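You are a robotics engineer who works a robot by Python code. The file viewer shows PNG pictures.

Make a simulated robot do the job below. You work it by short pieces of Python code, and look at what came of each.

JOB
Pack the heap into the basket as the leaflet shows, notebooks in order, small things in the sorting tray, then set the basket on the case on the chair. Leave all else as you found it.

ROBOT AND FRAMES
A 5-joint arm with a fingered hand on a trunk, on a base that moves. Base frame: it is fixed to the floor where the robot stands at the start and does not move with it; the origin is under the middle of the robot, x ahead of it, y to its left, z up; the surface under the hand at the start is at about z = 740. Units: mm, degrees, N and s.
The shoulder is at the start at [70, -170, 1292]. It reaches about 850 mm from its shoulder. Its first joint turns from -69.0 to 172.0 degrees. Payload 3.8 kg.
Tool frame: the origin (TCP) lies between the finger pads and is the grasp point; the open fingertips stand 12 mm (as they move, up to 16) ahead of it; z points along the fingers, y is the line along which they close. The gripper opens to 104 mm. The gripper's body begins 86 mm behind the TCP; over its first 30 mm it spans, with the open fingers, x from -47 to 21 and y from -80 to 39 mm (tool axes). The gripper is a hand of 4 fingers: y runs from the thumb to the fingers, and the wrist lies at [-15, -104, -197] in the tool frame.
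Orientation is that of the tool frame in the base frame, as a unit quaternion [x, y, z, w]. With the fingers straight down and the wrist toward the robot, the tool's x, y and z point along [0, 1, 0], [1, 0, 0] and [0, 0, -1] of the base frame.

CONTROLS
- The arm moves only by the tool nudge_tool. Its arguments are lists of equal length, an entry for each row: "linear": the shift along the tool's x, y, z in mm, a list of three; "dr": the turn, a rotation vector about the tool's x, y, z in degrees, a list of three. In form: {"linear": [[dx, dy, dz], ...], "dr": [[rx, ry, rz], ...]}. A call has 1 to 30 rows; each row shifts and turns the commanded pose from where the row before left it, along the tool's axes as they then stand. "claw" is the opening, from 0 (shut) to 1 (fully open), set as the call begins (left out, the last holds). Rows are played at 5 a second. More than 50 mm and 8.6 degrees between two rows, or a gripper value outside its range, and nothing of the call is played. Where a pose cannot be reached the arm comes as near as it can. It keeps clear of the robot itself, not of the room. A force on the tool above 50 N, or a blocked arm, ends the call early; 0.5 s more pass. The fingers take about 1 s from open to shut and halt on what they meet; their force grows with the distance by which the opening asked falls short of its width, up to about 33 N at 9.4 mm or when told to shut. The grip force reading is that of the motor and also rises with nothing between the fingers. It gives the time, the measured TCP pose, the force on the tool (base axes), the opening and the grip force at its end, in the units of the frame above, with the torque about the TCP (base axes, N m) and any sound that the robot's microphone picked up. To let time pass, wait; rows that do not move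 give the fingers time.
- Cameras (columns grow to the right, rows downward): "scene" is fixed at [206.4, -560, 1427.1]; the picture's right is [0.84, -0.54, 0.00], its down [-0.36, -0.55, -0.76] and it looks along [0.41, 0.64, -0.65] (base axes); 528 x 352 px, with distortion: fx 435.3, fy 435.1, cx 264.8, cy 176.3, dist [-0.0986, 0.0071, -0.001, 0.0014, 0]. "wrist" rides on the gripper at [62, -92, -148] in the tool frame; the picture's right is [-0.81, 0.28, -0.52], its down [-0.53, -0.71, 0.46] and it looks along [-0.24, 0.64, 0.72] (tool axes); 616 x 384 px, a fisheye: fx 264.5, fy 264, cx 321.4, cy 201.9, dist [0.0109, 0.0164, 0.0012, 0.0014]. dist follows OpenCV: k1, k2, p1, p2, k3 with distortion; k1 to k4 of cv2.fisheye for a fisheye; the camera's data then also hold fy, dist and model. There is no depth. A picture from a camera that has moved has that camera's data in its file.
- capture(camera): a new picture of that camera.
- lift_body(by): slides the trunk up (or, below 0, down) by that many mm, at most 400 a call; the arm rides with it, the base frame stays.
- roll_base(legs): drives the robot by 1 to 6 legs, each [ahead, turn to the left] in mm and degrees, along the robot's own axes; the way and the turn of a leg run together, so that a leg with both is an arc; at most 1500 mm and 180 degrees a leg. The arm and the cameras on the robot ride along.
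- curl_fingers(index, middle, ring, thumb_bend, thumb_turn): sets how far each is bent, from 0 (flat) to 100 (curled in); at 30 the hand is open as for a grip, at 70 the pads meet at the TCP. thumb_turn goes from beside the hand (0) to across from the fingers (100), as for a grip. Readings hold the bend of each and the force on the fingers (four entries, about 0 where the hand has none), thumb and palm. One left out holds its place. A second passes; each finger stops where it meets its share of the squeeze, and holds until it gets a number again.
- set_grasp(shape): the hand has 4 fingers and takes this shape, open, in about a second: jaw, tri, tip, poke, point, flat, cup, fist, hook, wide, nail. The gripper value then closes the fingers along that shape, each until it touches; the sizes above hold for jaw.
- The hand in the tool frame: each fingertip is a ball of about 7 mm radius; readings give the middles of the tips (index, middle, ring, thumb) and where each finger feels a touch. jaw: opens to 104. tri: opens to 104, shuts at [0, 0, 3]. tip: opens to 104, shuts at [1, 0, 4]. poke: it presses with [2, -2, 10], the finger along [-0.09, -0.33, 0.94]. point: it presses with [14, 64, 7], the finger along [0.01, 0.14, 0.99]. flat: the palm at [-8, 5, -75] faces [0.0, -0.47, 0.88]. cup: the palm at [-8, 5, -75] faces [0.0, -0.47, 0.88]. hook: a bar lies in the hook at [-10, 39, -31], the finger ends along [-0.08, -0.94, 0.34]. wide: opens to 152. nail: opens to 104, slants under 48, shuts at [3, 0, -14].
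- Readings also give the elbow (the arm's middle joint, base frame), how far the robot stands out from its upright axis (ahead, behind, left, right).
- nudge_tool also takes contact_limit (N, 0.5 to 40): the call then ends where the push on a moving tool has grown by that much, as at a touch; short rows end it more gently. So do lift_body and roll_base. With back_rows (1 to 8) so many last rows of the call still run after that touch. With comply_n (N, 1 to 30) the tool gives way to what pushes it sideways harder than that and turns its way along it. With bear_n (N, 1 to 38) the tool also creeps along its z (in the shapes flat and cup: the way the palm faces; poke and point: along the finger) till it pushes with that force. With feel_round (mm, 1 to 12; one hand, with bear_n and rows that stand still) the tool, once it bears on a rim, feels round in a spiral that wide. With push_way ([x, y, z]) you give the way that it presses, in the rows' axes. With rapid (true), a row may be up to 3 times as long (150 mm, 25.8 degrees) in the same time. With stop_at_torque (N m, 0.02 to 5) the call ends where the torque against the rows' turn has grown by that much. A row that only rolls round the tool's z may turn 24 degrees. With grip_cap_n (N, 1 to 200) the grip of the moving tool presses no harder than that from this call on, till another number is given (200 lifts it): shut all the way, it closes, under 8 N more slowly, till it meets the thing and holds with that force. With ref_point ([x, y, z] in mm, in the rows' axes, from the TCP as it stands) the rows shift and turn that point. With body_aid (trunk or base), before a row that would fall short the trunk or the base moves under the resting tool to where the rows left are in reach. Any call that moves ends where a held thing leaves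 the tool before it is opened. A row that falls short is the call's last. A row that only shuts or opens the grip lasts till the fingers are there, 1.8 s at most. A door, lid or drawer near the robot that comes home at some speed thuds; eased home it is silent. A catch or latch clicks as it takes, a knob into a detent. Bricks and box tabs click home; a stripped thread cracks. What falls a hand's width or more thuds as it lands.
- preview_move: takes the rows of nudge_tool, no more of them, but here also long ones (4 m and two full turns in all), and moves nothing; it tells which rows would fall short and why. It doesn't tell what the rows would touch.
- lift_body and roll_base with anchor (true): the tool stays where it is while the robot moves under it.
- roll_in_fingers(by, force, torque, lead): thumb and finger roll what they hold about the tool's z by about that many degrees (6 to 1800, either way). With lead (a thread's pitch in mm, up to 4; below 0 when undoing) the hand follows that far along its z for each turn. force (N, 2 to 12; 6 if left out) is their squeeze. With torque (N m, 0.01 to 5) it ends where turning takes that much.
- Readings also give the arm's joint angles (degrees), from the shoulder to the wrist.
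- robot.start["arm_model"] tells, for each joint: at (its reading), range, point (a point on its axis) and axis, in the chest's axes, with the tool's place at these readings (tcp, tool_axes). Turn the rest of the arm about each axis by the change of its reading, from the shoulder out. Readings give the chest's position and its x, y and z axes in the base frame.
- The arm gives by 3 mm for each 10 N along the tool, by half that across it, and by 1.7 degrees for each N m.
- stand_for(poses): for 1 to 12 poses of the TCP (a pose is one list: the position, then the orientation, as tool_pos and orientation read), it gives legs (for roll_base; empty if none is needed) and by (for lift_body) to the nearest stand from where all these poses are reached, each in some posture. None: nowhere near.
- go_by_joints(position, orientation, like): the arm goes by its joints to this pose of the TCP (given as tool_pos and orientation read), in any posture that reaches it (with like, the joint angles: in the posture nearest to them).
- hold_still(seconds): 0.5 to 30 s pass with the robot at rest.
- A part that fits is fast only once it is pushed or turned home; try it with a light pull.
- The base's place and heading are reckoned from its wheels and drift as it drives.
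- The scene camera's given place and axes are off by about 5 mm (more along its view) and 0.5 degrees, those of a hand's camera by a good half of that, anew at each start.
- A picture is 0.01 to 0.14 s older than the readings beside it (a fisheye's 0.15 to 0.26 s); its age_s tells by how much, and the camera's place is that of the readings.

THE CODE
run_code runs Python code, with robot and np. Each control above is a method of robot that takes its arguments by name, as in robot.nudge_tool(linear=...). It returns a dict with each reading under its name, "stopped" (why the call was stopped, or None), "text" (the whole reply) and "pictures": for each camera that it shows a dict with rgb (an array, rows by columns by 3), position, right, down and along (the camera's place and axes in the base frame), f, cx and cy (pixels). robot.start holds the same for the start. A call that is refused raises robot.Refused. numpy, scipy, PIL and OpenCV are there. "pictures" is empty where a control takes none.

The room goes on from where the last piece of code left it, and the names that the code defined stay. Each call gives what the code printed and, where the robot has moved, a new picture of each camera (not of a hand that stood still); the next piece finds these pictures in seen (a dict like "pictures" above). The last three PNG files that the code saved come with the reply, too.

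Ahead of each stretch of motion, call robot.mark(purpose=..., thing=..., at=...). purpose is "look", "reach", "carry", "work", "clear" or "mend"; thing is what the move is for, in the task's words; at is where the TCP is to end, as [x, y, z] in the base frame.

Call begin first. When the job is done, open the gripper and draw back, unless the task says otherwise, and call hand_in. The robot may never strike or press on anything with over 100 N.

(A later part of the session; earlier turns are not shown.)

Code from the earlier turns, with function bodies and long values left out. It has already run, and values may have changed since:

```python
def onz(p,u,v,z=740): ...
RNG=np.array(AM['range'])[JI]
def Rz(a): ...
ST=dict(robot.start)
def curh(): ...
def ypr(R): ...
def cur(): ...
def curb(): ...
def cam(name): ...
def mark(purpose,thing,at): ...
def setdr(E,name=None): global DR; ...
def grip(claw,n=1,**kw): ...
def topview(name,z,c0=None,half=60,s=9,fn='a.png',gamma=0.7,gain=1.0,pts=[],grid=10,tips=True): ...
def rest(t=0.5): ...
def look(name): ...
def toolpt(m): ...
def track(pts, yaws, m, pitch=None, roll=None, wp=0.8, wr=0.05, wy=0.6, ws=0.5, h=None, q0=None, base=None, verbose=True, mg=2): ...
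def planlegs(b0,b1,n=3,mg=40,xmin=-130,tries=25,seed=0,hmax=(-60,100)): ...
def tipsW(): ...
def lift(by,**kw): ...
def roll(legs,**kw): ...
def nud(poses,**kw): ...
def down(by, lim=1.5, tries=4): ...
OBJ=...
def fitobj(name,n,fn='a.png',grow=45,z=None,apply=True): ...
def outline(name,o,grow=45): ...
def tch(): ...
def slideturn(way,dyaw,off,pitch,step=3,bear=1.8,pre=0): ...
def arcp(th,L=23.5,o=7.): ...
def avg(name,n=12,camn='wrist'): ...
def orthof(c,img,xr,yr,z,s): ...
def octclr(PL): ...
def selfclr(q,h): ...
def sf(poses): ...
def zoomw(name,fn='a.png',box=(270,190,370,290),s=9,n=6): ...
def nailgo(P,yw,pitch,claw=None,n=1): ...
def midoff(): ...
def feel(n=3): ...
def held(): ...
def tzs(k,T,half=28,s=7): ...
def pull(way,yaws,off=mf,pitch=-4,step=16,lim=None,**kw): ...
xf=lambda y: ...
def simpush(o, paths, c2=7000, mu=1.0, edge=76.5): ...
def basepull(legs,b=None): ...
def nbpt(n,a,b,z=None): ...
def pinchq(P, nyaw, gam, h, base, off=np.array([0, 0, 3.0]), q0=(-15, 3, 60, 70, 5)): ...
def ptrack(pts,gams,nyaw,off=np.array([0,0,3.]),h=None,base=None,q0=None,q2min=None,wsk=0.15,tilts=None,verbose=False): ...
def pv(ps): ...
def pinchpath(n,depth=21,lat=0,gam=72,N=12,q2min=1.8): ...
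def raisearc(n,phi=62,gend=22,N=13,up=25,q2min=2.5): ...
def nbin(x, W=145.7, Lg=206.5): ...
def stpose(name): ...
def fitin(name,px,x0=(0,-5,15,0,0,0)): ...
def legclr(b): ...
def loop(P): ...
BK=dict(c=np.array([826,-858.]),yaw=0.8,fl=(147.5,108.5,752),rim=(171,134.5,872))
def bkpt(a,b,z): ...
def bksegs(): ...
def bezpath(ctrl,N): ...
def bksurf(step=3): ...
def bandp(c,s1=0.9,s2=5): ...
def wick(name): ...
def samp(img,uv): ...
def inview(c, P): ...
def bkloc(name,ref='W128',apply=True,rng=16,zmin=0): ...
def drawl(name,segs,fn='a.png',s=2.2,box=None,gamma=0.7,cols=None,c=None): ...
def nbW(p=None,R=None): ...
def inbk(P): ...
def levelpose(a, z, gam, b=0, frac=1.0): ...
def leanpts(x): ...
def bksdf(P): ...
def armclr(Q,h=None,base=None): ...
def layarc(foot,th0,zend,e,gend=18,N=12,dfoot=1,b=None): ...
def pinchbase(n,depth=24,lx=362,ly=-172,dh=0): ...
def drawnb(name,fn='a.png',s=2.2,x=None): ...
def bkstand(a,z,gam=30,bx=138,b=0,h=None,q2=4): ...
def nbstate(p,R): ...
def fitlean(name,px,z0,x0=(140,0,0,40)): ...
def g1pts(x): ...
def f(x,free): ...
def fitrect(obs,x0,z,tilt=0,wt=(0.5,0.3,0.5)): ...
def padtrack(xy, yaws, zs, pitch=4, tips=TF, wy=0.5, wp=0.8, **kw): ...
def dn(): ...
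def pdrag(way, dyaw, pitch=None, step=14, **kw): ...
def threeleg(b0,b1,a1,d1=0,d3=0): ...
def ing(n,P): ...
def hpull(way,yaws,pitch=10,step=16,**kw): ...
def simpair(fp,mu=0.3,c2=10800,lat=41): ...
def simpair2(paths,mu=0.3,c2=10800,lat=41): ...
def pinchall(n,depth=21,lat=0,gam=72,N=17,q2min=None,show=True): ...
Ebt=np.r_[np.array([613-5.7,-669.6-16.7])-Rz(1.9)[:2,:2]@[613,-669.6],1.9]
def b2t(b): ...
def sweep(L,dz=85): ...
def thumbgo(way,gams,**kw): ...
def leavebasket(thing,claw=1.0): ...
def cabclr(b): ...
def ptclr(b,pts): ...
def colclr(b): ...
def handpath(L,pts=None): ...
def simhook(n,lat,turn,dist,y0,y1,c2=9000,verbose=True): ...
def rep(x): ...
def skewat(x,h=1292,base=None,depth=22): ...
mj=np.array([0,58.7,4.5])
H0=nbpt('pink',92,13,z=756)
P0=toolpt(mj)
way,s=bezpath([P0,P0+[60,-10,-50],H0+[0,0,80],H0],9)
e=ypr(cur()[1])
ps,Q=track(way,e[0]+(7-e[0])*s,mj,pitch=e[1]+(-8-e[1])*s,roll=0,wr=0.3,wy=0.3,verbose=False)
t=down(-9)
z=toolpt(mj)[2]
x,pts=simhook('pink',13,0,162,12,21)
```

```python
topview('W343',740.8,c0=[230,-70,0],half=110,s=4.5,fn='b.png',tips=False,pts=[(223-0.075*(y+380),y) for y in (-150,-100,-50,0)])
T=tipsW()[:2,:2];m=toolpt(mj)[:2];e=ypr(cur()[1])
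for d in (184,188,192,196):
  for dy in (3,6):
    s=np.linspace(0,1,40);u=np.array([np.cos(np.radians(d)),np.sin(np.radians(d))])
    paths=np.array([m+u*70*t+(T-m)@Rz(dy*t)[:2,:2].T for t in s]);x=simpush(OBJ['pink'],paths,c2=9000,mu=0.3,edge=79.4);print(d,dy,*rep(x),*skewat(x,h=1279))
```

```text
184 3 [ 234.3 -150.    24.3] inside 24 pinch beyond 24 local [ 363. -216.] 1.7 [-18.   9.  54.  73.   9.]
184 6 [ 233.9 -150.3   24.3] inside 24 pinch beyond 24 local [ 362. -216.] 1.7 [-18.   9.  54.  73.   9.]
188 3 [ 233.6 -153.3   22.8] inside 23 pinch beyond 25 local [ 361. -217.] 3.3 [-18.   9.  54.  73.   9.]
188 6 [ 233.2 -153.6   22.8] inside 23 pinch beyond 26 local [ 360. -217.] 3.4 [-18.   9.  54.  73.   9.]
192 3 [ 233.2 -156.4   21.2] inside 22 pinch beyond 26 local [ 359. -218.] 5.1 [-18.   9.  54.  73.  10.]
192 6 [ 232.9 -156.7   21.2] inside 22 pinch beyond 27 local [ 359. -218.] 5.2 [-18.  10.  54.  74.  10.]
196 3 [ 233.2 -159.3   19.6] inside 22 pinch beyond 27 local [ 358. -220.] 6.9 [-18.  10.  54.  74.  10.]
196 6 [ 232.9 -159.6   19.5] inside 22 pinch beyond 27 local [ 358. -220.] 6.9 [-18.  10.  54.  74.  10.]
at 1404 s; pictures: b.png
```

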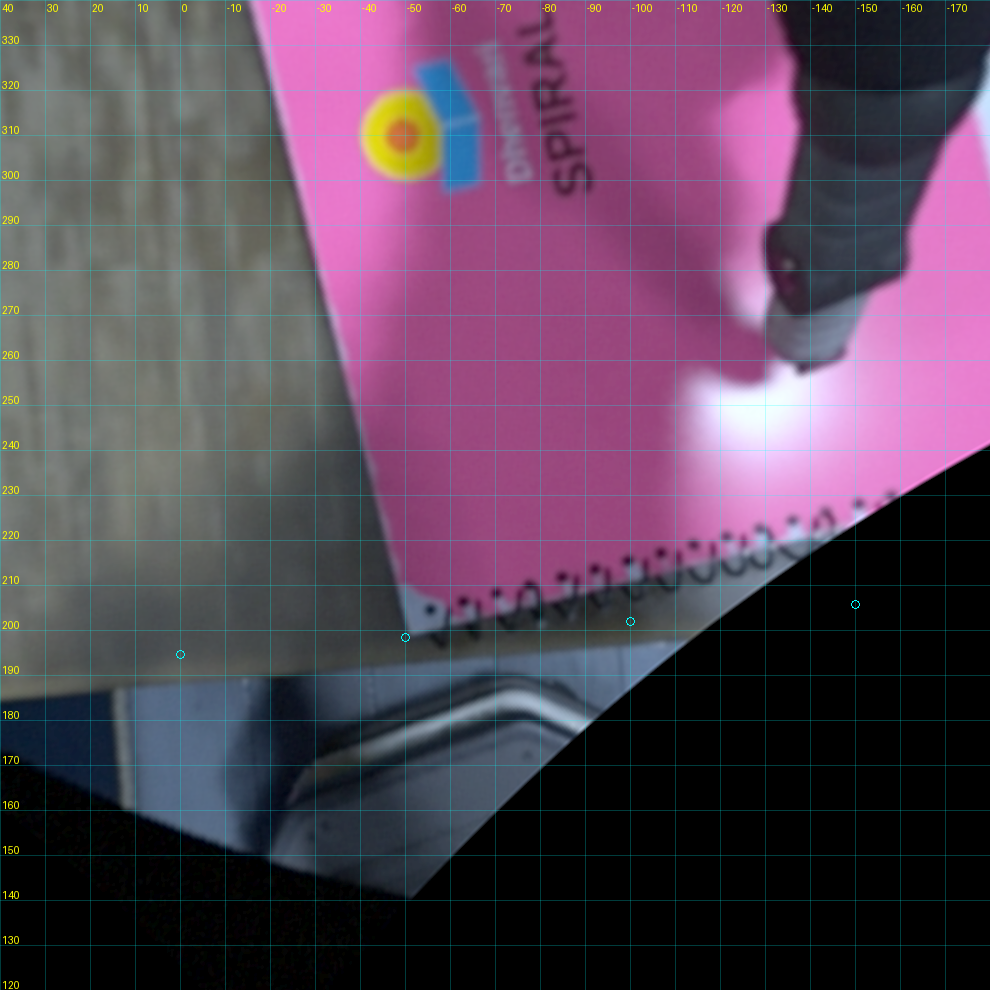

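```python
m=toolpt(mj);d=189;u=np.array([np.cos(np.radians(d)),np.sin(np.radians(d)),0]);e=ypr(cur()[1]);T=tipsW()[:2,:2]
x=simpush(OBJ['pink'],np.array([m[:2]+u[:2]*75*t+(T-m[:2])@Rz(4*t)[:2,:2].T for t in np.linspace(0,1,40)]),c2=9000,mu=0.3,edge=79.4);print(x)
hpull([m+u*75+[0,0,0.3]],[e[0]+4],pitch=-8,step=15)
look('W344');OBJ['pink'][:3]=list(x);fitobj('W344','pink');print(ing('pink',tipsW()[0]),ing('pink',tipsW()[1]),*rep(np.array(OBJ['pink'][:3])),*skewat(np.array(OBJ['pink'][:3]),h=1295))
```

```text
[ 228.9 -155.7   23.1]
end [16.5 -8.  -3.3] [ -4.   5. 107. -74.   4.]
7 rows: every row is in reach
t 1406.0 p [ 245.8 -129.8  762.8] ypr [16.8 -7.6 -3.4] q [ -4.7   5.4 107.1 -73.4   3.9] h 1279.2 base [-226.8  -94.2   20.2] F [0.3, 0.9, -1.3] w 96.0 gf 0.0 ff [0.0, 0.5, 0.0, 0.1, 0.1, 0.0] 
    ['touch: [-, [-9.0, 54.6, 6.6], -, -]']
[[299.8, -105.8, 752.2], [303.7, -121.9, 750.5], [253.1, -150.4, 820.3]] [0.0, 0.5, 0.0, 0.1, 0.0, 0.1] ['mean force: [0.45, 0.07, -0.07]'] [None, [-0.0, -5.0, 3.0], None, None]
pink [ 233.  -149.3   19.5] moved [ 4.1  6.4 -3.6] n 298 inl 0.73
[77.5 18.8] [75.9  2.3] [ 233.  -149.3   19.5] inside 23 pinch beyond 27 local [ 361. -210.] 5.1 [-14.   8.  46.  77.   8.]
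at 1407 s; pictures: scene, wrist, a.png
```

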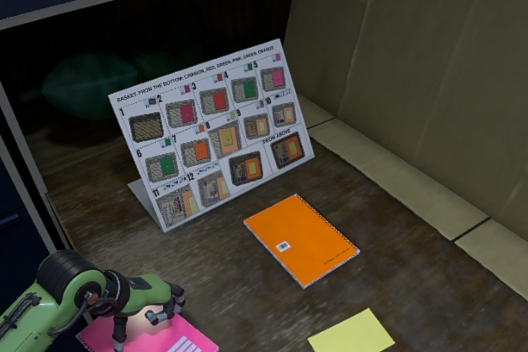

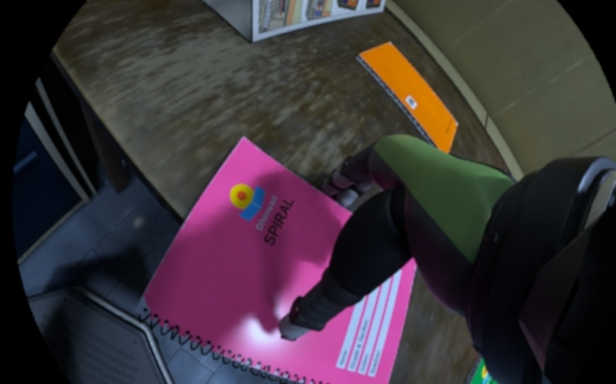

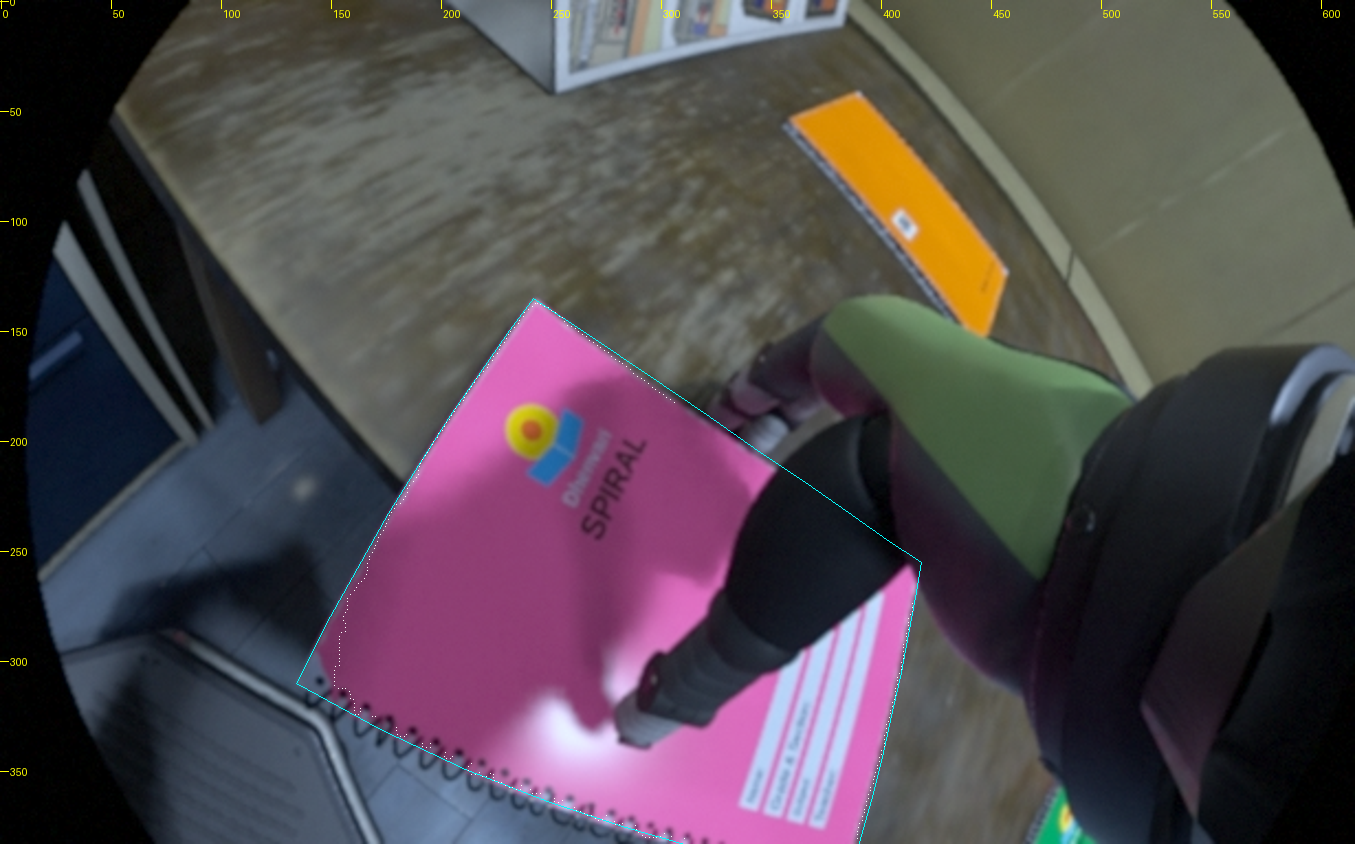

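```python
c=cam('W344');print([onz(c,u/2.2,v/2.2,740.8).round() for u,v in ((398,478),(300,352),(200,220),(122,112))],RNG)
print(nbpt('pink',-73,0),nbpt('pink',-51,0))
ps=pinchall('pink',21)
```

```text
[array([192., -50., 741.]), array([191.,   3., 741.]), array([186.,  70., 741.]), array([178., 143., 741.])] [[ -66.  170.]
 [ -23.  147.]
 [   2.  144.]
 [-115.  115.]
 [-172.  172.]]
[ 164.2 -173.7  745.1] [ 184.9 -166.3  745.1]
[ -6.6   6.5 109.3 -72.8  11.9] [(28, 26), (28, 54), (143, 12)] tilt -0.4 skew -8.9
[-10.3   7.8 113.4 -70.5  13.2] [(16, 32), (14, 59), (132, 23)] tilt -0.4 skew -9.0
[-15.3   9.4 118.  -66.3  14.4] [(1, 37), (-3, 64), (117, 37)] tilt -0.3 skew -8.4
[-20.4  10.8 121.7 -60.5  14.9] [(-13, 42), (-19, 68), (103, 50)] tilt -0.2 skew -6.8
[-25.7  12.4 124.3 -53.   15.2] [(-25, 44), (-34, 70), (90, 62)] tilt -0.1 skew -4.6
[-30.7  14.4 125.2 -43.5  15.7] [(-36, 44), (-46, 70), (77, 72)] tilt -0.0 skew -1.8
[-35.1  16.6 124.2 -32.3  16.1] [(-43, 41), (-56, 65), (67, 80)] tilt 0.0 skew 1.4
[-38.1  18.4 121.  -19.8  16.2] [(-45, 34), (-61, 57), (59, 84)] tilt 0.0 skew 4.7
[-39.3  18.8 116.   -7.4  15.5] [(-44, 24), (-61, 45), (54, 84)] tilt 0.0 skew 7.0
[-39.2  18.  110.1   4.4  14.4] [(-41, 13), (-60, 32), (50, 82)] tilt 0.0 skew 8.4
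[-38.1  16.6 103.5  15.7  13.2] [(-37, 1), (-58, 18), (46, 80)] tilt 0.0 skew 8.8
[-36.1  14.9  96.2  26.5  11.9] [(-32, -10), (-54, 4), (43, 76)] tilt 0.0 skew 8.7
[-33.2  13.1  88.3  37.1  10.9] [(-25, -22), (-49, -9), (41, 72)] tilt -0.0 skew 8.3
[-29.5  11.5  79.4  47.7   9.9] [(-18, -32), (-43, -22), (40, 68)] tilt -0.0 skew 7.6
[-24.9  10.   69.2  58.7   9.1] [(-9, -43), (-35, -35), (39, 62)] tilt -0.0 skew 6.9
[-20.4   8.9  59.6  68.    8.6] [(-2, -51), (-28, -45), (38, 58)] tilt -0.0 skew 6.3
[-17.7   8.4  54.   73.1   8.3] [(2, -55), (-24, -50), (38, 55)] tilt -0.1 skew 6.0
at 1407 s; pictures: none, as the robot has not moved
```

```python
mark('reach','pink notebook',nbpt('pink',-52,0))
lift(18);roll([[0,-4.5]]);look('W345');fitobj('W345','pink');print(*rep(np.array(OBJ['pink'][:3])),*skewat(np.array(OBJ['pink'][:3]),h=curh()))
c=cam('W345');ps=pinchall('pink',22)
```

```text
t 1408.4 p [ 246.  -129.9  778.5] ypr [16.8 -7.8 -3.4] q [ -4.6   5.3 107.2 -73.7   3.9] h 1296.8 base [-227.5  -92.9   20.2] F [0.4, -0.5, -0.4] w 96.4 gf 0.0 ff [0.0, 0.0, 0.0, 0.0, 0.0, 0.0] 
t 1409.5 p [ 242.5 -165.5  779.2] ypr [12.4 -7.6 -3.6] q [ -4.5   5.3 107.1 -73.7   3.9] h 1296.2 base [-227.4  -93.2   15.7] F [0.4, -0.1, -0.2] w 96.4 gf 0.1 ff [0.0, 0.1, 0.1, 0.0, 0.0, 0.0] 
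pink [ 231.7 -148.3   19.3] moved [-1.3  1.  -0.2] n 299 inl 0.74
[ 231.7 -148.3   19.3] inside 22 pinch beyond 28 local [ 376. -181.] -1.5 [-13.   4.  47.  76.   4.]
[ -6.4   5.9 109.2 -72.9  10.7] [(15, 42), (14, 70), (129, 28)] tilt -0.5 skew -11.9
[-10.3   6.  113.2 -69.6  10. ] [(3, 45), (1, 73), (119, 38)] tilt -0.4 skew -10.6
[-15.3   6.2 117.3 -64.3   9.3] [(-10, 48), (-15, 75), (106, 50)] tilt -0.3 skew -9.0
[-20.2   6.4 120.2 -57.6   8.7] [(-22, 50), (-29, 76), (93, 60)] tilt -0.2 skew -7.5
[-25.    6.8 121.9 -49.4   8.2] [(-32, 49), (-41, 75), (82, 70)] tilt -0.1 skew -6.0
[-29.4   7.2 121.9 -39.8   7.8] [(-40, 46), (-51, 71), (72, 77)] tilt -0.1 skew -4.5
[-32.9   7.7 120.3 -29.1   7.5] [(-45, 40), (-58, 64), (64, 82)] tilt -0.0 skew -3.1
[-35.1   7.9 116.9 -17.8   7.3] [(-46, 32), (-62, 54), (58, 84)] tilt -0.0 skew -1.9
[-35.9   8.  112.1  -6.5   6.9] [(-43, 22), (-61, 42), (55, 84)] tilt -0.0 skew -1.0
[-35.8   7.7 106.4   4.6   6.5] [(-40, 11), (-60, 29), (51, 82)] tilt -0.0 skew -0.5
[-34.7   7.2  99.9  15.6   6. ] [(-36, -1), (-58, 16), (48, 79)] tilt -0.0 skew -0.2
[-32.7   6.5  92.6  26.4   5.5] [(-31, -12), (-54, 3), (45, 76)] tilt -0.0 skew -0.2
[-29.9   5.8  84.4  37.2   5. ] [(-25, -23), (-49, -10), (43, 72)] tilt 0.0 skew -0.3
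[-26.1   5.   75.1  48.2   4.6] [(-17, -33), (-42, -23), (42, 67)] tilt 0.0 skew -0.5
[-21.3   4.4  64.2  59.6   4.2] [(-8, -43), (-34, -36), (41, 62)] tilt 0.0 skew -0.8
[-16.4   3.9  53.6  69.5   3.9] [(-1, -51), (-27, -45), (40, 58)] tilt 0.0 skew -1.1
[-13.4   3.7  47.2  75.    3.8] [(3, -55), (-24, -50), (40, 55)] tilt 0.0 skew -1.2
at 1411 s; pictures: scene, wrist, a.png
```

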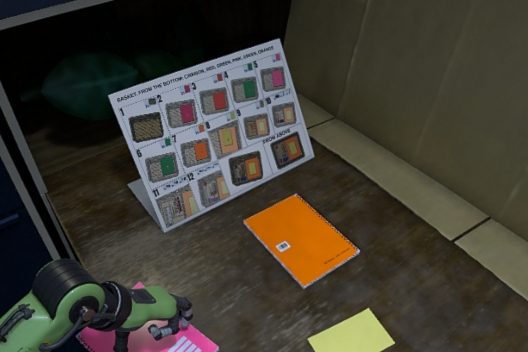

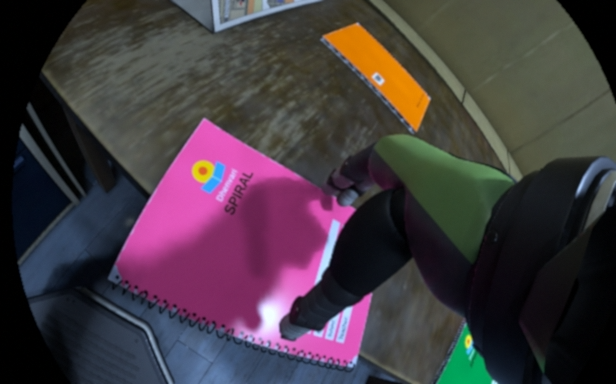

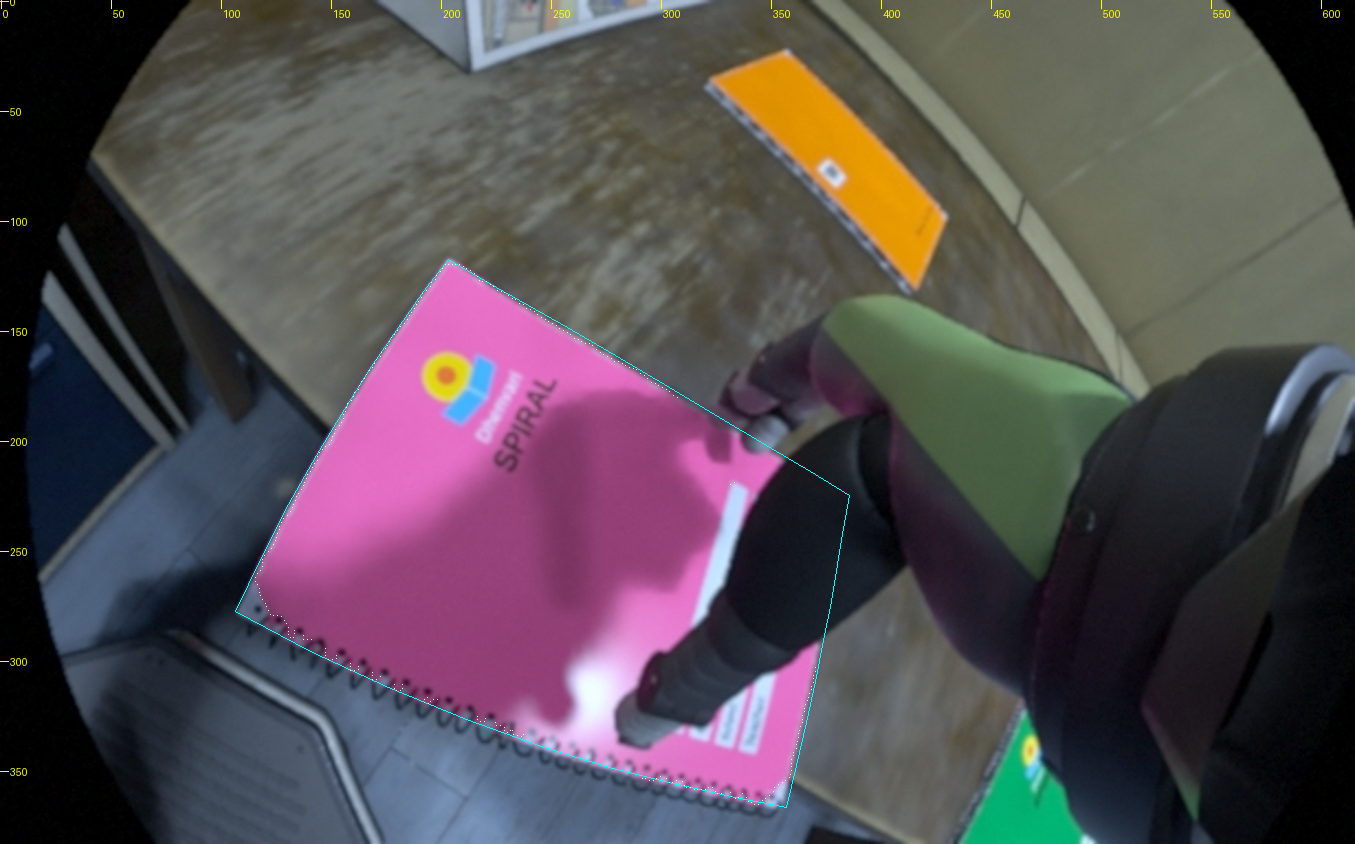

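```python
if pv(ps):
    nud(ps[:13]);nud(ps[13:],claw=0.4);look('W346');print([(ing('pink',t).round(1),round(t[2],1)) for t in tipsW()],ST['finger forces'])
```

```text
17 rows: every row is in reach
t 1415.6 p [ 169.7 -170.8  770.2] ypr [18.8 54.5 -0.3] q [-29.9   5.7  84.5  37.2   4.8] h 1296.4 base [-227.4  -92.9   15.7] F [0.3, 0.6, -1.1] w 96.4 gf 0.1 ff [0.1, 0.0, 0.1, 0.0, 0.0, 0.1] 
t 1417.0 p [ 180.7 -165.3  748.1] ypr [16.4 72.4  1.5] q [-13.3   3.5  47.   75.7   4.1] h 1296.4 base [-227.6  -92.9   15.7] F [0.2, 0.4, 1.2] w 43.2 gf 8.8 ff [0.1, 0.1, 0.1, 0.0, 0.0, 0.0] 
[(array([-40.7,   7.4]), np.float64(772.5)), (array([-42.2,  -8.4]), np.float64(772.6)), (array([-109.8,  -23.3]), np.float64(758.2)), (array([-59.5,   1. ]), np.float64(720.9))] [0.1, 0.1, 0.0, 0.0, 0.0, 0.1]
at 1418 s; pictures: scene, wrist
```

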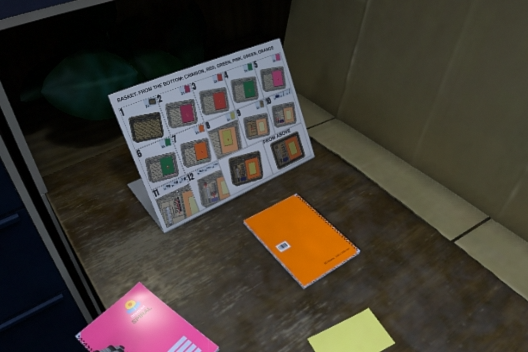

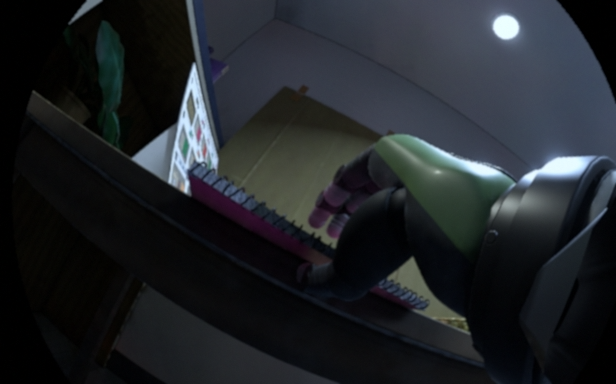

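```python
grip(0,n=4,grip_cap_n=22);print([(ing('pink',t).round(1),round(t[2],1)) for t in tipsW()],ST['finger forces'],ST['touch'])
ps,Q=raisearc('pink',q2min=2.3);print(Q[[0,4,8,12]].round(),[ypr(ps[i][1]) for i in (0,4,8,12)]);pv(ps)
```

```text
t 1420.0 p [ 180.2 -167.5  748. ] ypr [16.4 72.8  1.5] q [-13.    3.5  46.5  76.4   4.1] h 1296.4 base [-227.9  -93.3   15.7] F [-0.2, -1.5, 1.9] w 0.0 gf 21.7 ff [17.2, 9.7, 0.0, 0.0, 25.1, 0.1] 
    ['mean force: [0.2, 0.01, 0.89]', 'touch: [[9.6, 1.4, 6.2], [-3.0, 2.1, 8.4], -, [0.5, -8.0, 0.3]]']
[(array([-48.2,   8.6]), np.float64(751.1)), (array([-50.2,  -7.4]), np.float64(752.5)), (array([-118.2,  -24. ]), np.float64(760.2)), (array([-55.5,  -0.6]), np.float64(735.6))] [17.2, 9.7, 0.0, 0.0, 25.1, 0.1] [[9.6, 1.4, 6.2], [-3.0, 2.1, 8.4], None, [0.5, -8.0, 0.3]]
[[-15.   4.  51.  73.   4.]
 [-29.   6.  87.  37.   5.]
 [-30.   7. 114.  -8.   6.]
 [-18.   5. 127. -50.   6.]] [array([17.7, 72.1,  0. ]), array([18.8, 58.2,  0. ]), array([17.7, 39.2, -0. ]), array([14.4, 22.1, -0.1])]
13 rows: every row is in reach
at 1420 s; pictures: scene, wrist
```

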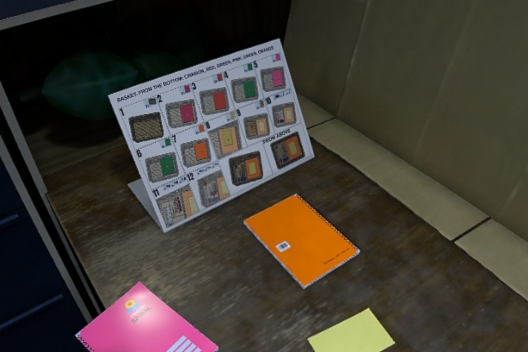

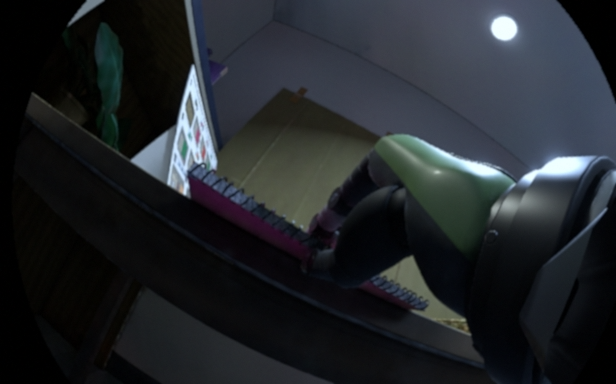

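```python
mark('carry','pink notebook',[880,-862,800])
nud(ps);look('W347');print(ST['touch'],ST['finger forces'],[l for l in ST['text'].split('\n') if l.startswith('mean')]);drawnb('W347')
```

```text
t 1423.3 p [ 246.  -143.2  884.1] ypr [14.9 21.4 -0.6] q [-17.6   4.8 126.9 -50.8   4.7] h 1296.4 base [-227.8  -93.1   15.7] F [-0.5, -0.5, -2.0] w 0.0 gf 22.0 ff [14.0, 8.3, 0.1, 0.1, 22.6, 0.0] 
    ['touch: [[7.5, 2.1, 4.6], [-10.8, 2.5, 2.8], -, [0.6, -4.6, 3.0]]']
[[8.1, 1.6, 5.5], [-11.0, 1.9, 3.8], None, [0.1, -4.5, 3.0]] [14.1, 8.3, 0.0, 0.1, 22.7, 0.0] ['mean force: [-0.36, -0.01, -1.6]']
at 1424 s; pictures: scene, wrist, a.png
```

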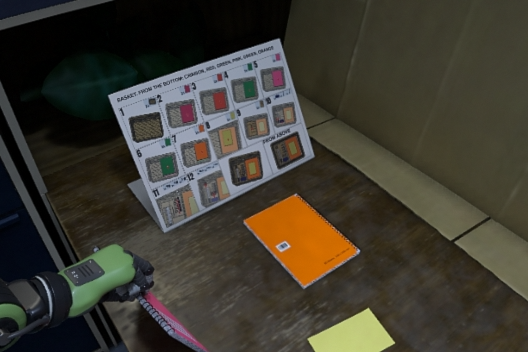

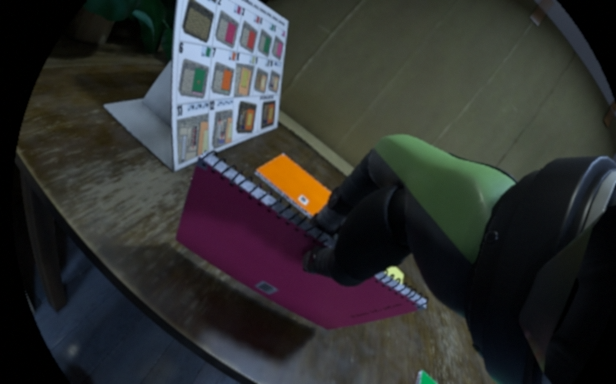

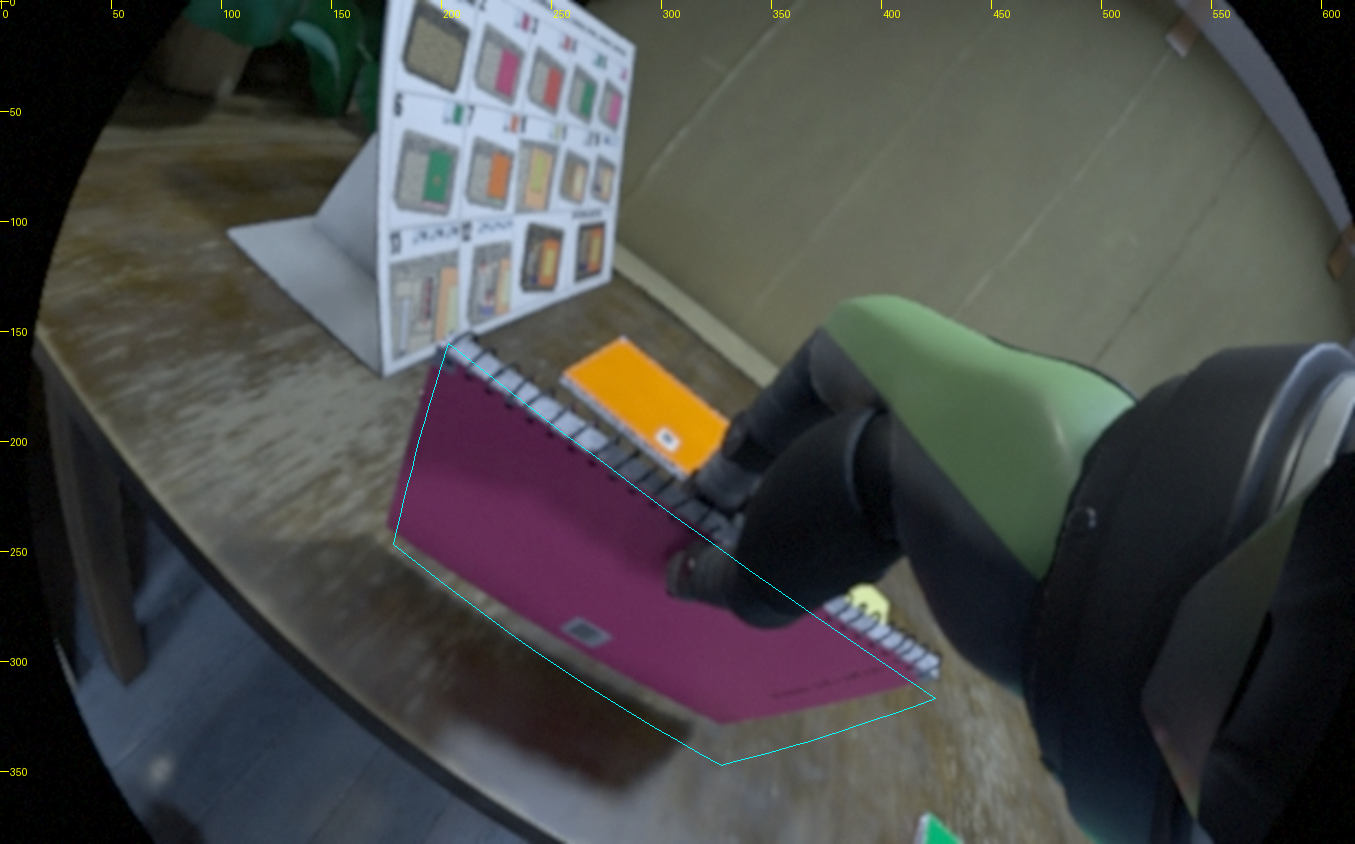

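```python
NI=fitin('W347',[(198.5,159),(176,238.5),(329,329),(425,308)]); drawnb('W347'); print(nbW().round())
print(Ebt,b2t([125,-682,1]))
L=planlegs(curb(),b2t([125,-682,1]),n=3,mg=45,hmax=(-110,60),xmin=-260);sweep(L)
```

```text
[-2.1 -3.8 14.   1.2  0.8  1.5] [-0.2 -0.4  0.4  0.8 -0.7 -0.7  0.3  0.5  0.6]
[[ 214.  -47.  897.]
 [ 263.  -33.  761.]
 [ 312. -233.  757.]
 [ 263. -248.  893.]]
[-27.6 -37.4   1.9] [ 120.  -714.9    2.9]
legs [[15.6, -77.8], [591.3, -10.0], [136.7, 75.0]] cost 5.11 via [[-214.0, -99.0, -62.0], [15.0, -643.0, -72.0], [120.0, -715.0, 3.0]] col 47
[-228.  -93.   16.] [[263.0, -33.0, 846.0], [312.0, -233.0, 842.0]] 605.0
[-222.  -93.  -15.] [[230.0, -295.0, 846.0], [168.0, -492.0, 842.0]] 543.0
[-216.  -96.  -47.] [[66.0, -502.0, 846.0], [-89.0, -639.0, 842.0]] 632.0
[-161. -204.  -64.] [[-15.0, -676.0, 846.0], [-203.0, -760.0, 842.0]] 672.0
[ -65. -420.  -68.] [[48.0, -902.0, 846.0], [-146.0, -972.0, 842.0]] 609.0
[  15. -643.  -72.] [[94.0, -1131.0, 846.0], [-104.0, -1187.0, 842.0]] 582.0
[  45. -688.  -42.] [[357.0, -1071.0, 846.0], [213.0, -1219.0, 842.0]] 312.0
[  93. -713.  -12.] [[555.0, -888.0, 846.0], [505.0, -1088.0, 842.0]] 102.0
at 1424 s; pictures: a.png
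```

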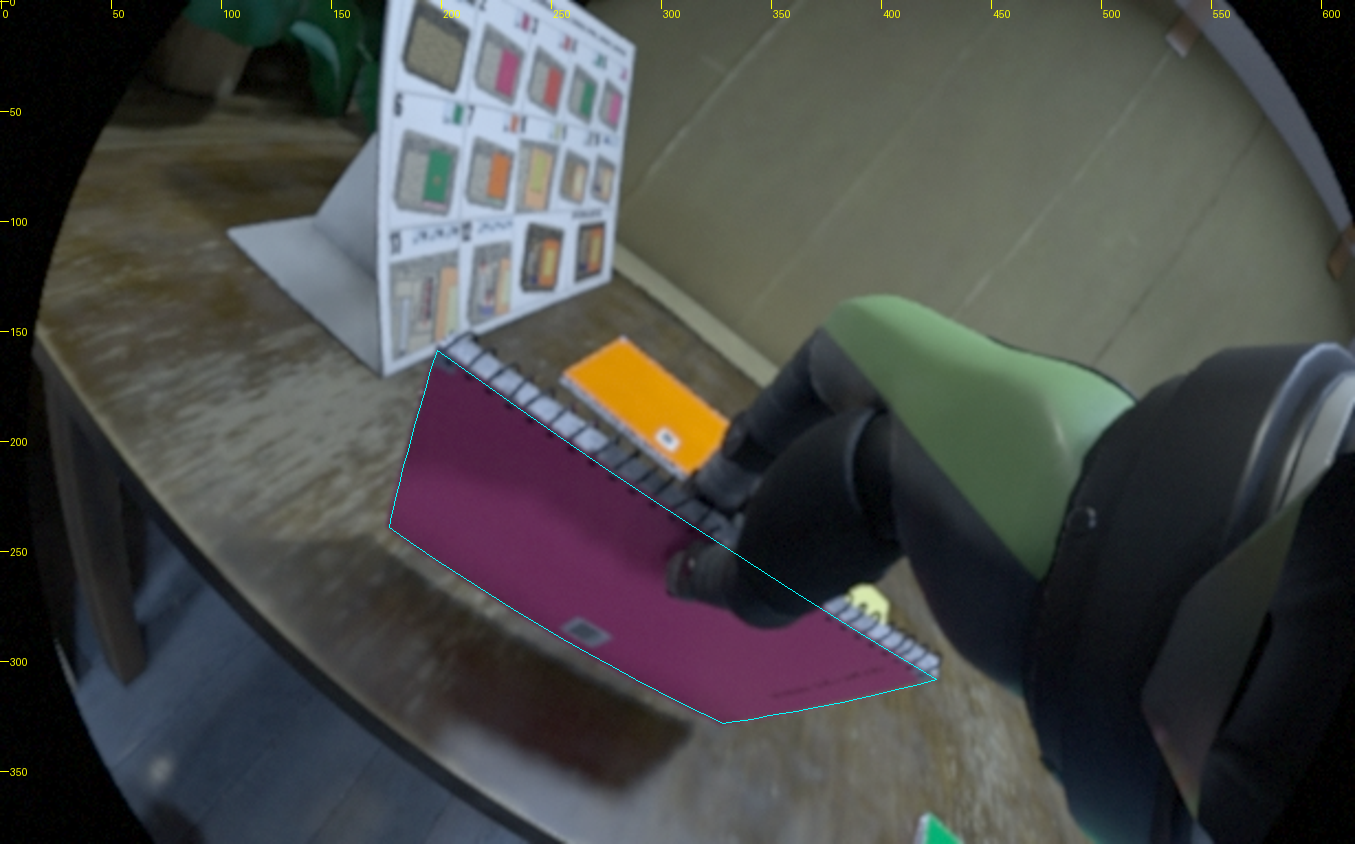

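```python
lift(125);roll(L);look('W348');print(ST['touch'],ST['finger forces'])
setdr(np.r_[-Rz(-Ebt[2])[:2,:2]@Ebt[:2],-Ebt[2]],'W348');print(curb());E=bkloc('W348',zmin=779,rng=32);drawnb('W348')
```

```text
t 1425.9 p [ 246.3 -141.8 1007.6] ypr [14.9 21.4 -0.6] q [-17.6   4.8 126.6 -50.6   4.6] h 1421.1 base [-226.8  -94.4   15.7] F [-0.1, 0.4, -1.3] w 0.2 gf 22.3 ff [13.2, 9.8, 0.1, 0.1, 23.4, 0.0] 
    ['touch: [[9.6, 0.7, 3.9], [-13.8, 2.5, 3.3], -, [-1.1, -5.8, 3.1]]']
t 1435.7 p [ 591.8 -868.3 1008.3] ypr [ 2.2 21.6 -0.8] q [-17.5   4.8 126.7 -50.7   4.6] h 1421.0 base [ 142.4 -715.2    2.9] F [0.6, -0.5, -0.8] w 0.1 gf 21.9 ff [14.8, 8.4, 0.1, 0.1, 23.6, 0.0] 
    ['touch: [[9.4, -0.1, 4.3], [-11.0, 1.0, 2.6], -, [0.1, -6.7, 3.3]]']
[[8.7, 0.5, 3.7], [-10.6, 1.2, 3.0], None, [-0.2, -6.7, 3.3]] [14.9, 8.4, 0.0, 0.1, 23.5, 0.0]
[ 147.  -683.2    1. ]
basket seen shifted by [27.  -4.6 -0.4 -3.3] ncc [   0.7 1092.3] next [np.float32(0.7), np.float32(0.68), np.float32(0.68), np.float32(0.67)]
base [ 118.7 -684.6    1.4]
at 1436 s; pictures: scene, wrist, a.png
```

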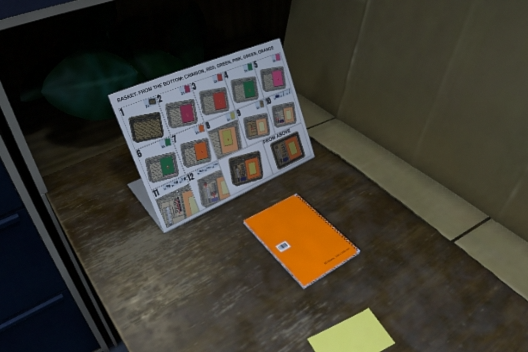

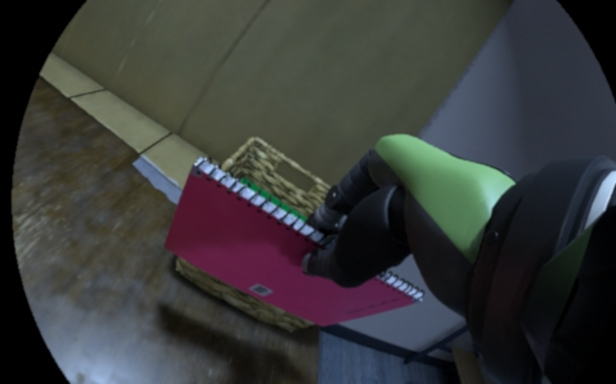

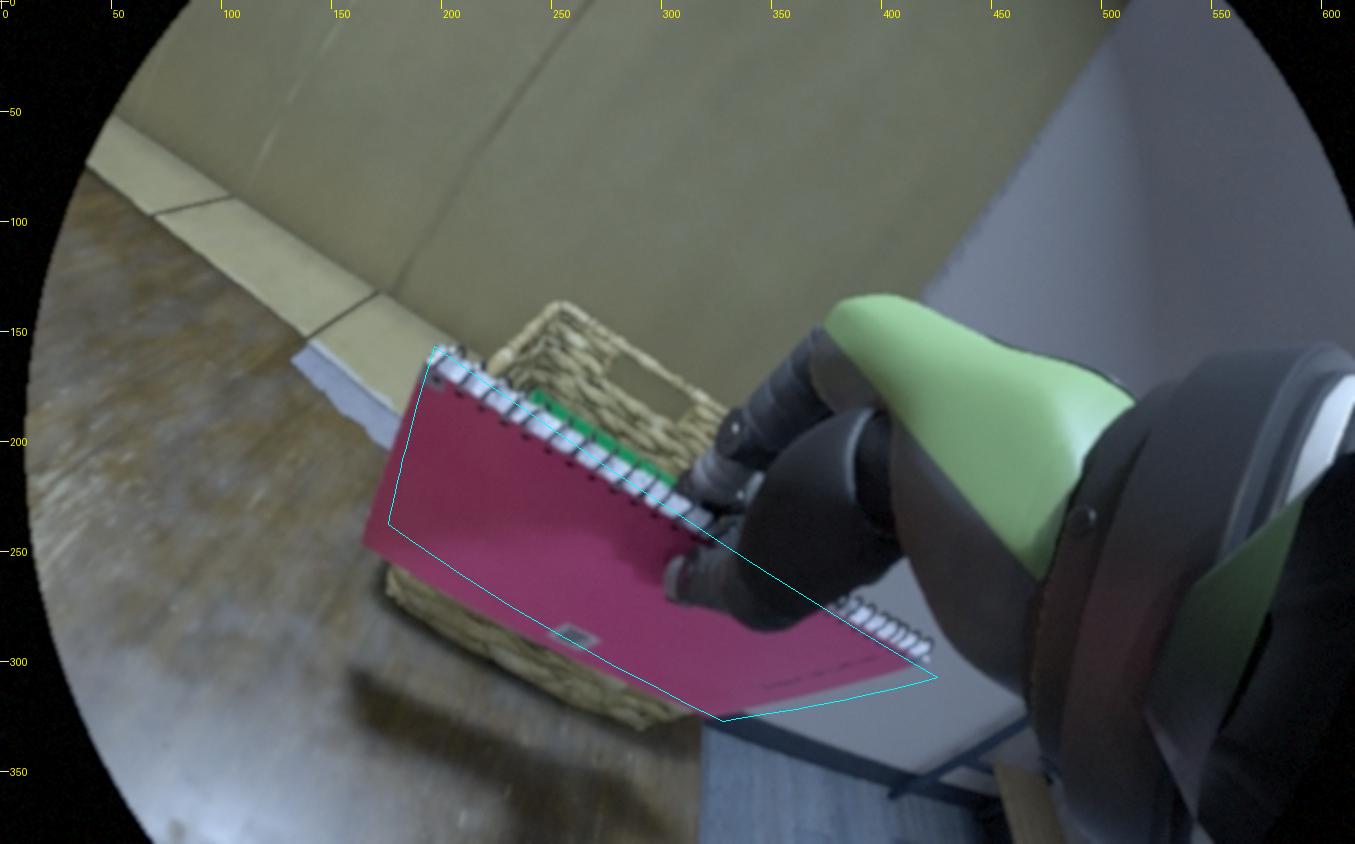

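```python
NI=fitin('W348',[(194,163),(164.5,247),(324,326),(421,301)],x0=NI);drawnb('W348');print(nbW().round(),*nbstate(*cur()))
P0=toolpt([0,0,3]);pts,s=bezpath([P0,P0+[40,0,45],(750,-860,1062),(875,-862,1048)],11)
R0=cur()[1];fw=Rz(BK['yaw'])@[1.,0,0];g0=np.degrees(np.arctan2(R0[:,2]@fw,-R0[2,2]))
ps,Q=ptrack(pts,g0+(30-g0)*s,BK['yaw'],wsk=0.05);print(Q[[0,5,10]].round(),armclr(Q))
for p,R in ps[::2]: W=nbW(p,R);print(bksdf(np.linspace(W[1],W[2],9)).min().round(),inbk(W[1]).round(),inbk(W[2]).round())
print(*nbstate(*ps[-1]));pv(ps)
```

```text
[-3.3 -4.  12.6  3.6  4.2 -2.9] [-0.2  0.3  0.5 -0.3 -1.1  0.4  0.8 -0.3  0.5]
[[ 548. -751. 1022.]
 [ 592. -742.  883.]
 [ 608. -948.  876.]
 [ 565. -956. 1015.]] strike 3.2 lean 17.5 spin 1.9 [[-276.4  111.3 1022.3]
 [-232.9  118.9  883.4]
 [-219.1  -87.   876.4]
 [-262.6  -94.6 1015.3]]
[[-16.   5. 127. -52.   5.]
 [ 10.   4. 105. -52.   5.]
 [ 33.   4.  67. -33.   3.]] (array([222., 215., 205., 196., 190., 188., 189., 194., 204., 214., 218.]), array([327., 322., 311., 299., 287., 275., 265., 254., 247., 242., 241.]), array([276., 273., 265., 256., 248., 241., 237., 234., 233., 234., 235.]))
36.0 [-221.  119.  894.] [-209.  -86.  885.]
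36.0 [-160.  116.  919.] [-151.  -90.  910.]
56.0 [-89. 111. 931.] [-81. -95. 923.]
58.0 [-16. 106. 936.] [  -9. -100.  928.]
56.0 [ 56. 103. 935.] [  62. -104.  928.]
53.0 [ 99. 101. 932.] [ 105. -105.  926.]
strike 1.0 lean 26.0 spin 1.8 [[  34.8   94.8 1063.2]
 [  98.5  101.1  932.3]
 [ 105.4 -105.1  925.7]
 [  41.7 -111.5 1056.6]]
11 rows: every row is in reach
at 1436 s; pictures: scene, wrist, a.png
```

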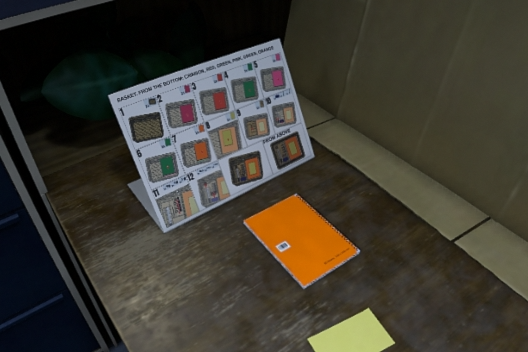

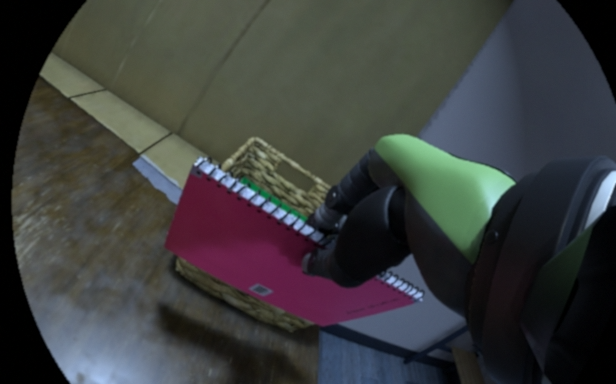

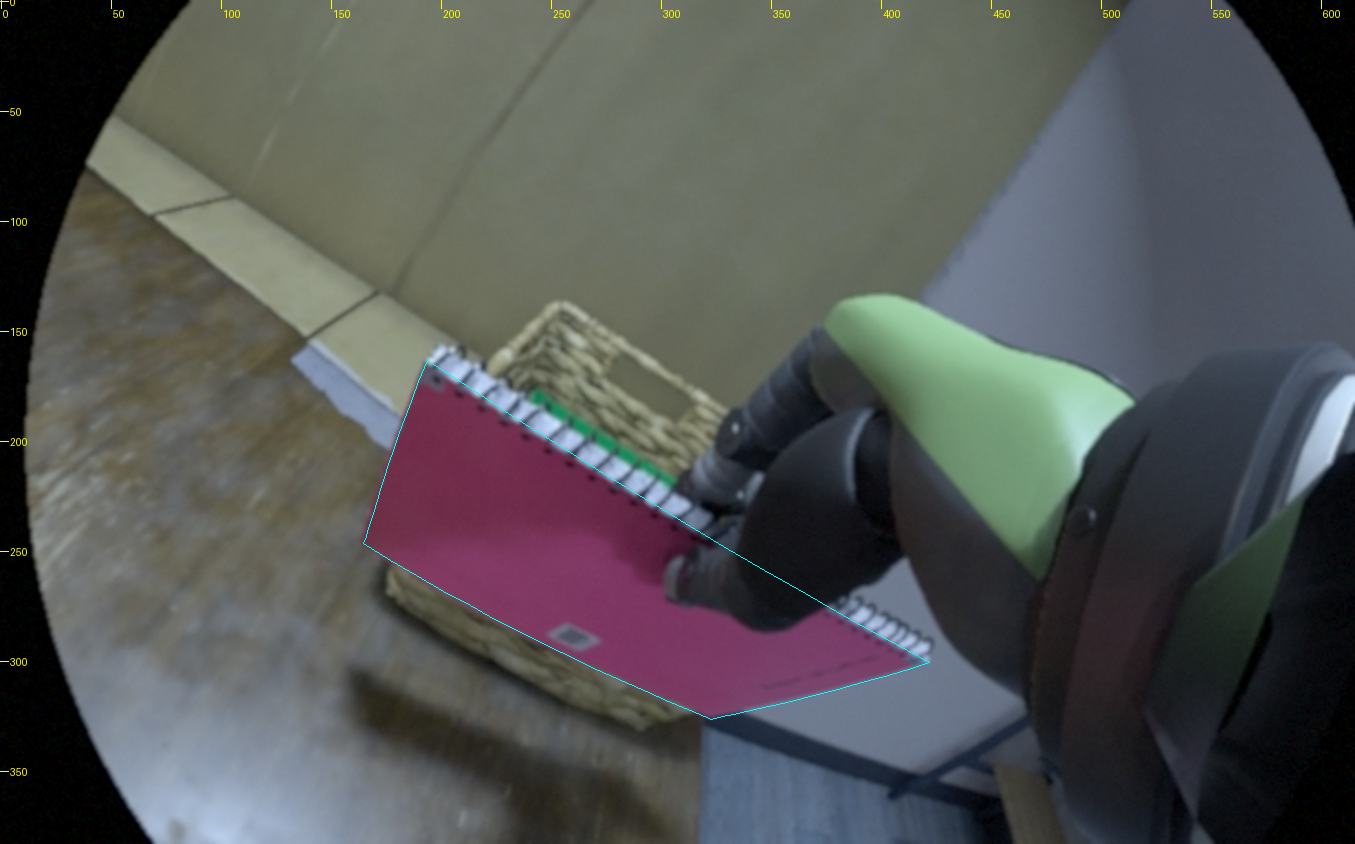

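```python
nud(ps);look('W349');E=bkloc('W349',zmin=779,rng=16);drawnb('W349');print(*nbstate(*cur()),ST['touch'])
```

```text
t 1438.9 p [ 873.9 -862.5 1049.1] ypr [-1.8 30.  -0.2] q [ 32.9   3.5  66.1 -32.2   3.1] h 1421.0 base [ 118.9 -684.6    1.4] F [-0.6, 0.8, -0.9] w 0.1 gf 21.8 ff [15.1, 6.8, 0.0, 0.0, 22.3, 0.1] 
    ['touch: [[10.0, 0.5, 4.3], [-9.1, 1.8, 3.1], -, [0.7, -6.7, 4.0]]']
basket seen shifted by [-7.4  0.3 -0.   1. ] ncc [   0.9 1786.8] next [np.float32(0.82), np.float32(0.76), np.float32(0.6), np.float32(0.54)]
base [ 126.2 -685.4    1.4]
strike 1.0 lean 26.0 spin 1.7 [[  42.4   93.9 1061.4]
 [ 106.1   99.8  930.4]
 [ 112.6 -106.5  924.3]
 [  48.9 -112.4 1055.3]] [[9.5, 0.1, 4.6], [-7.8, 2.5, 3.0], None, [1.1, -6.9, 2.7]]
at 1439 s; pictures: scene, wrist, a.png
```

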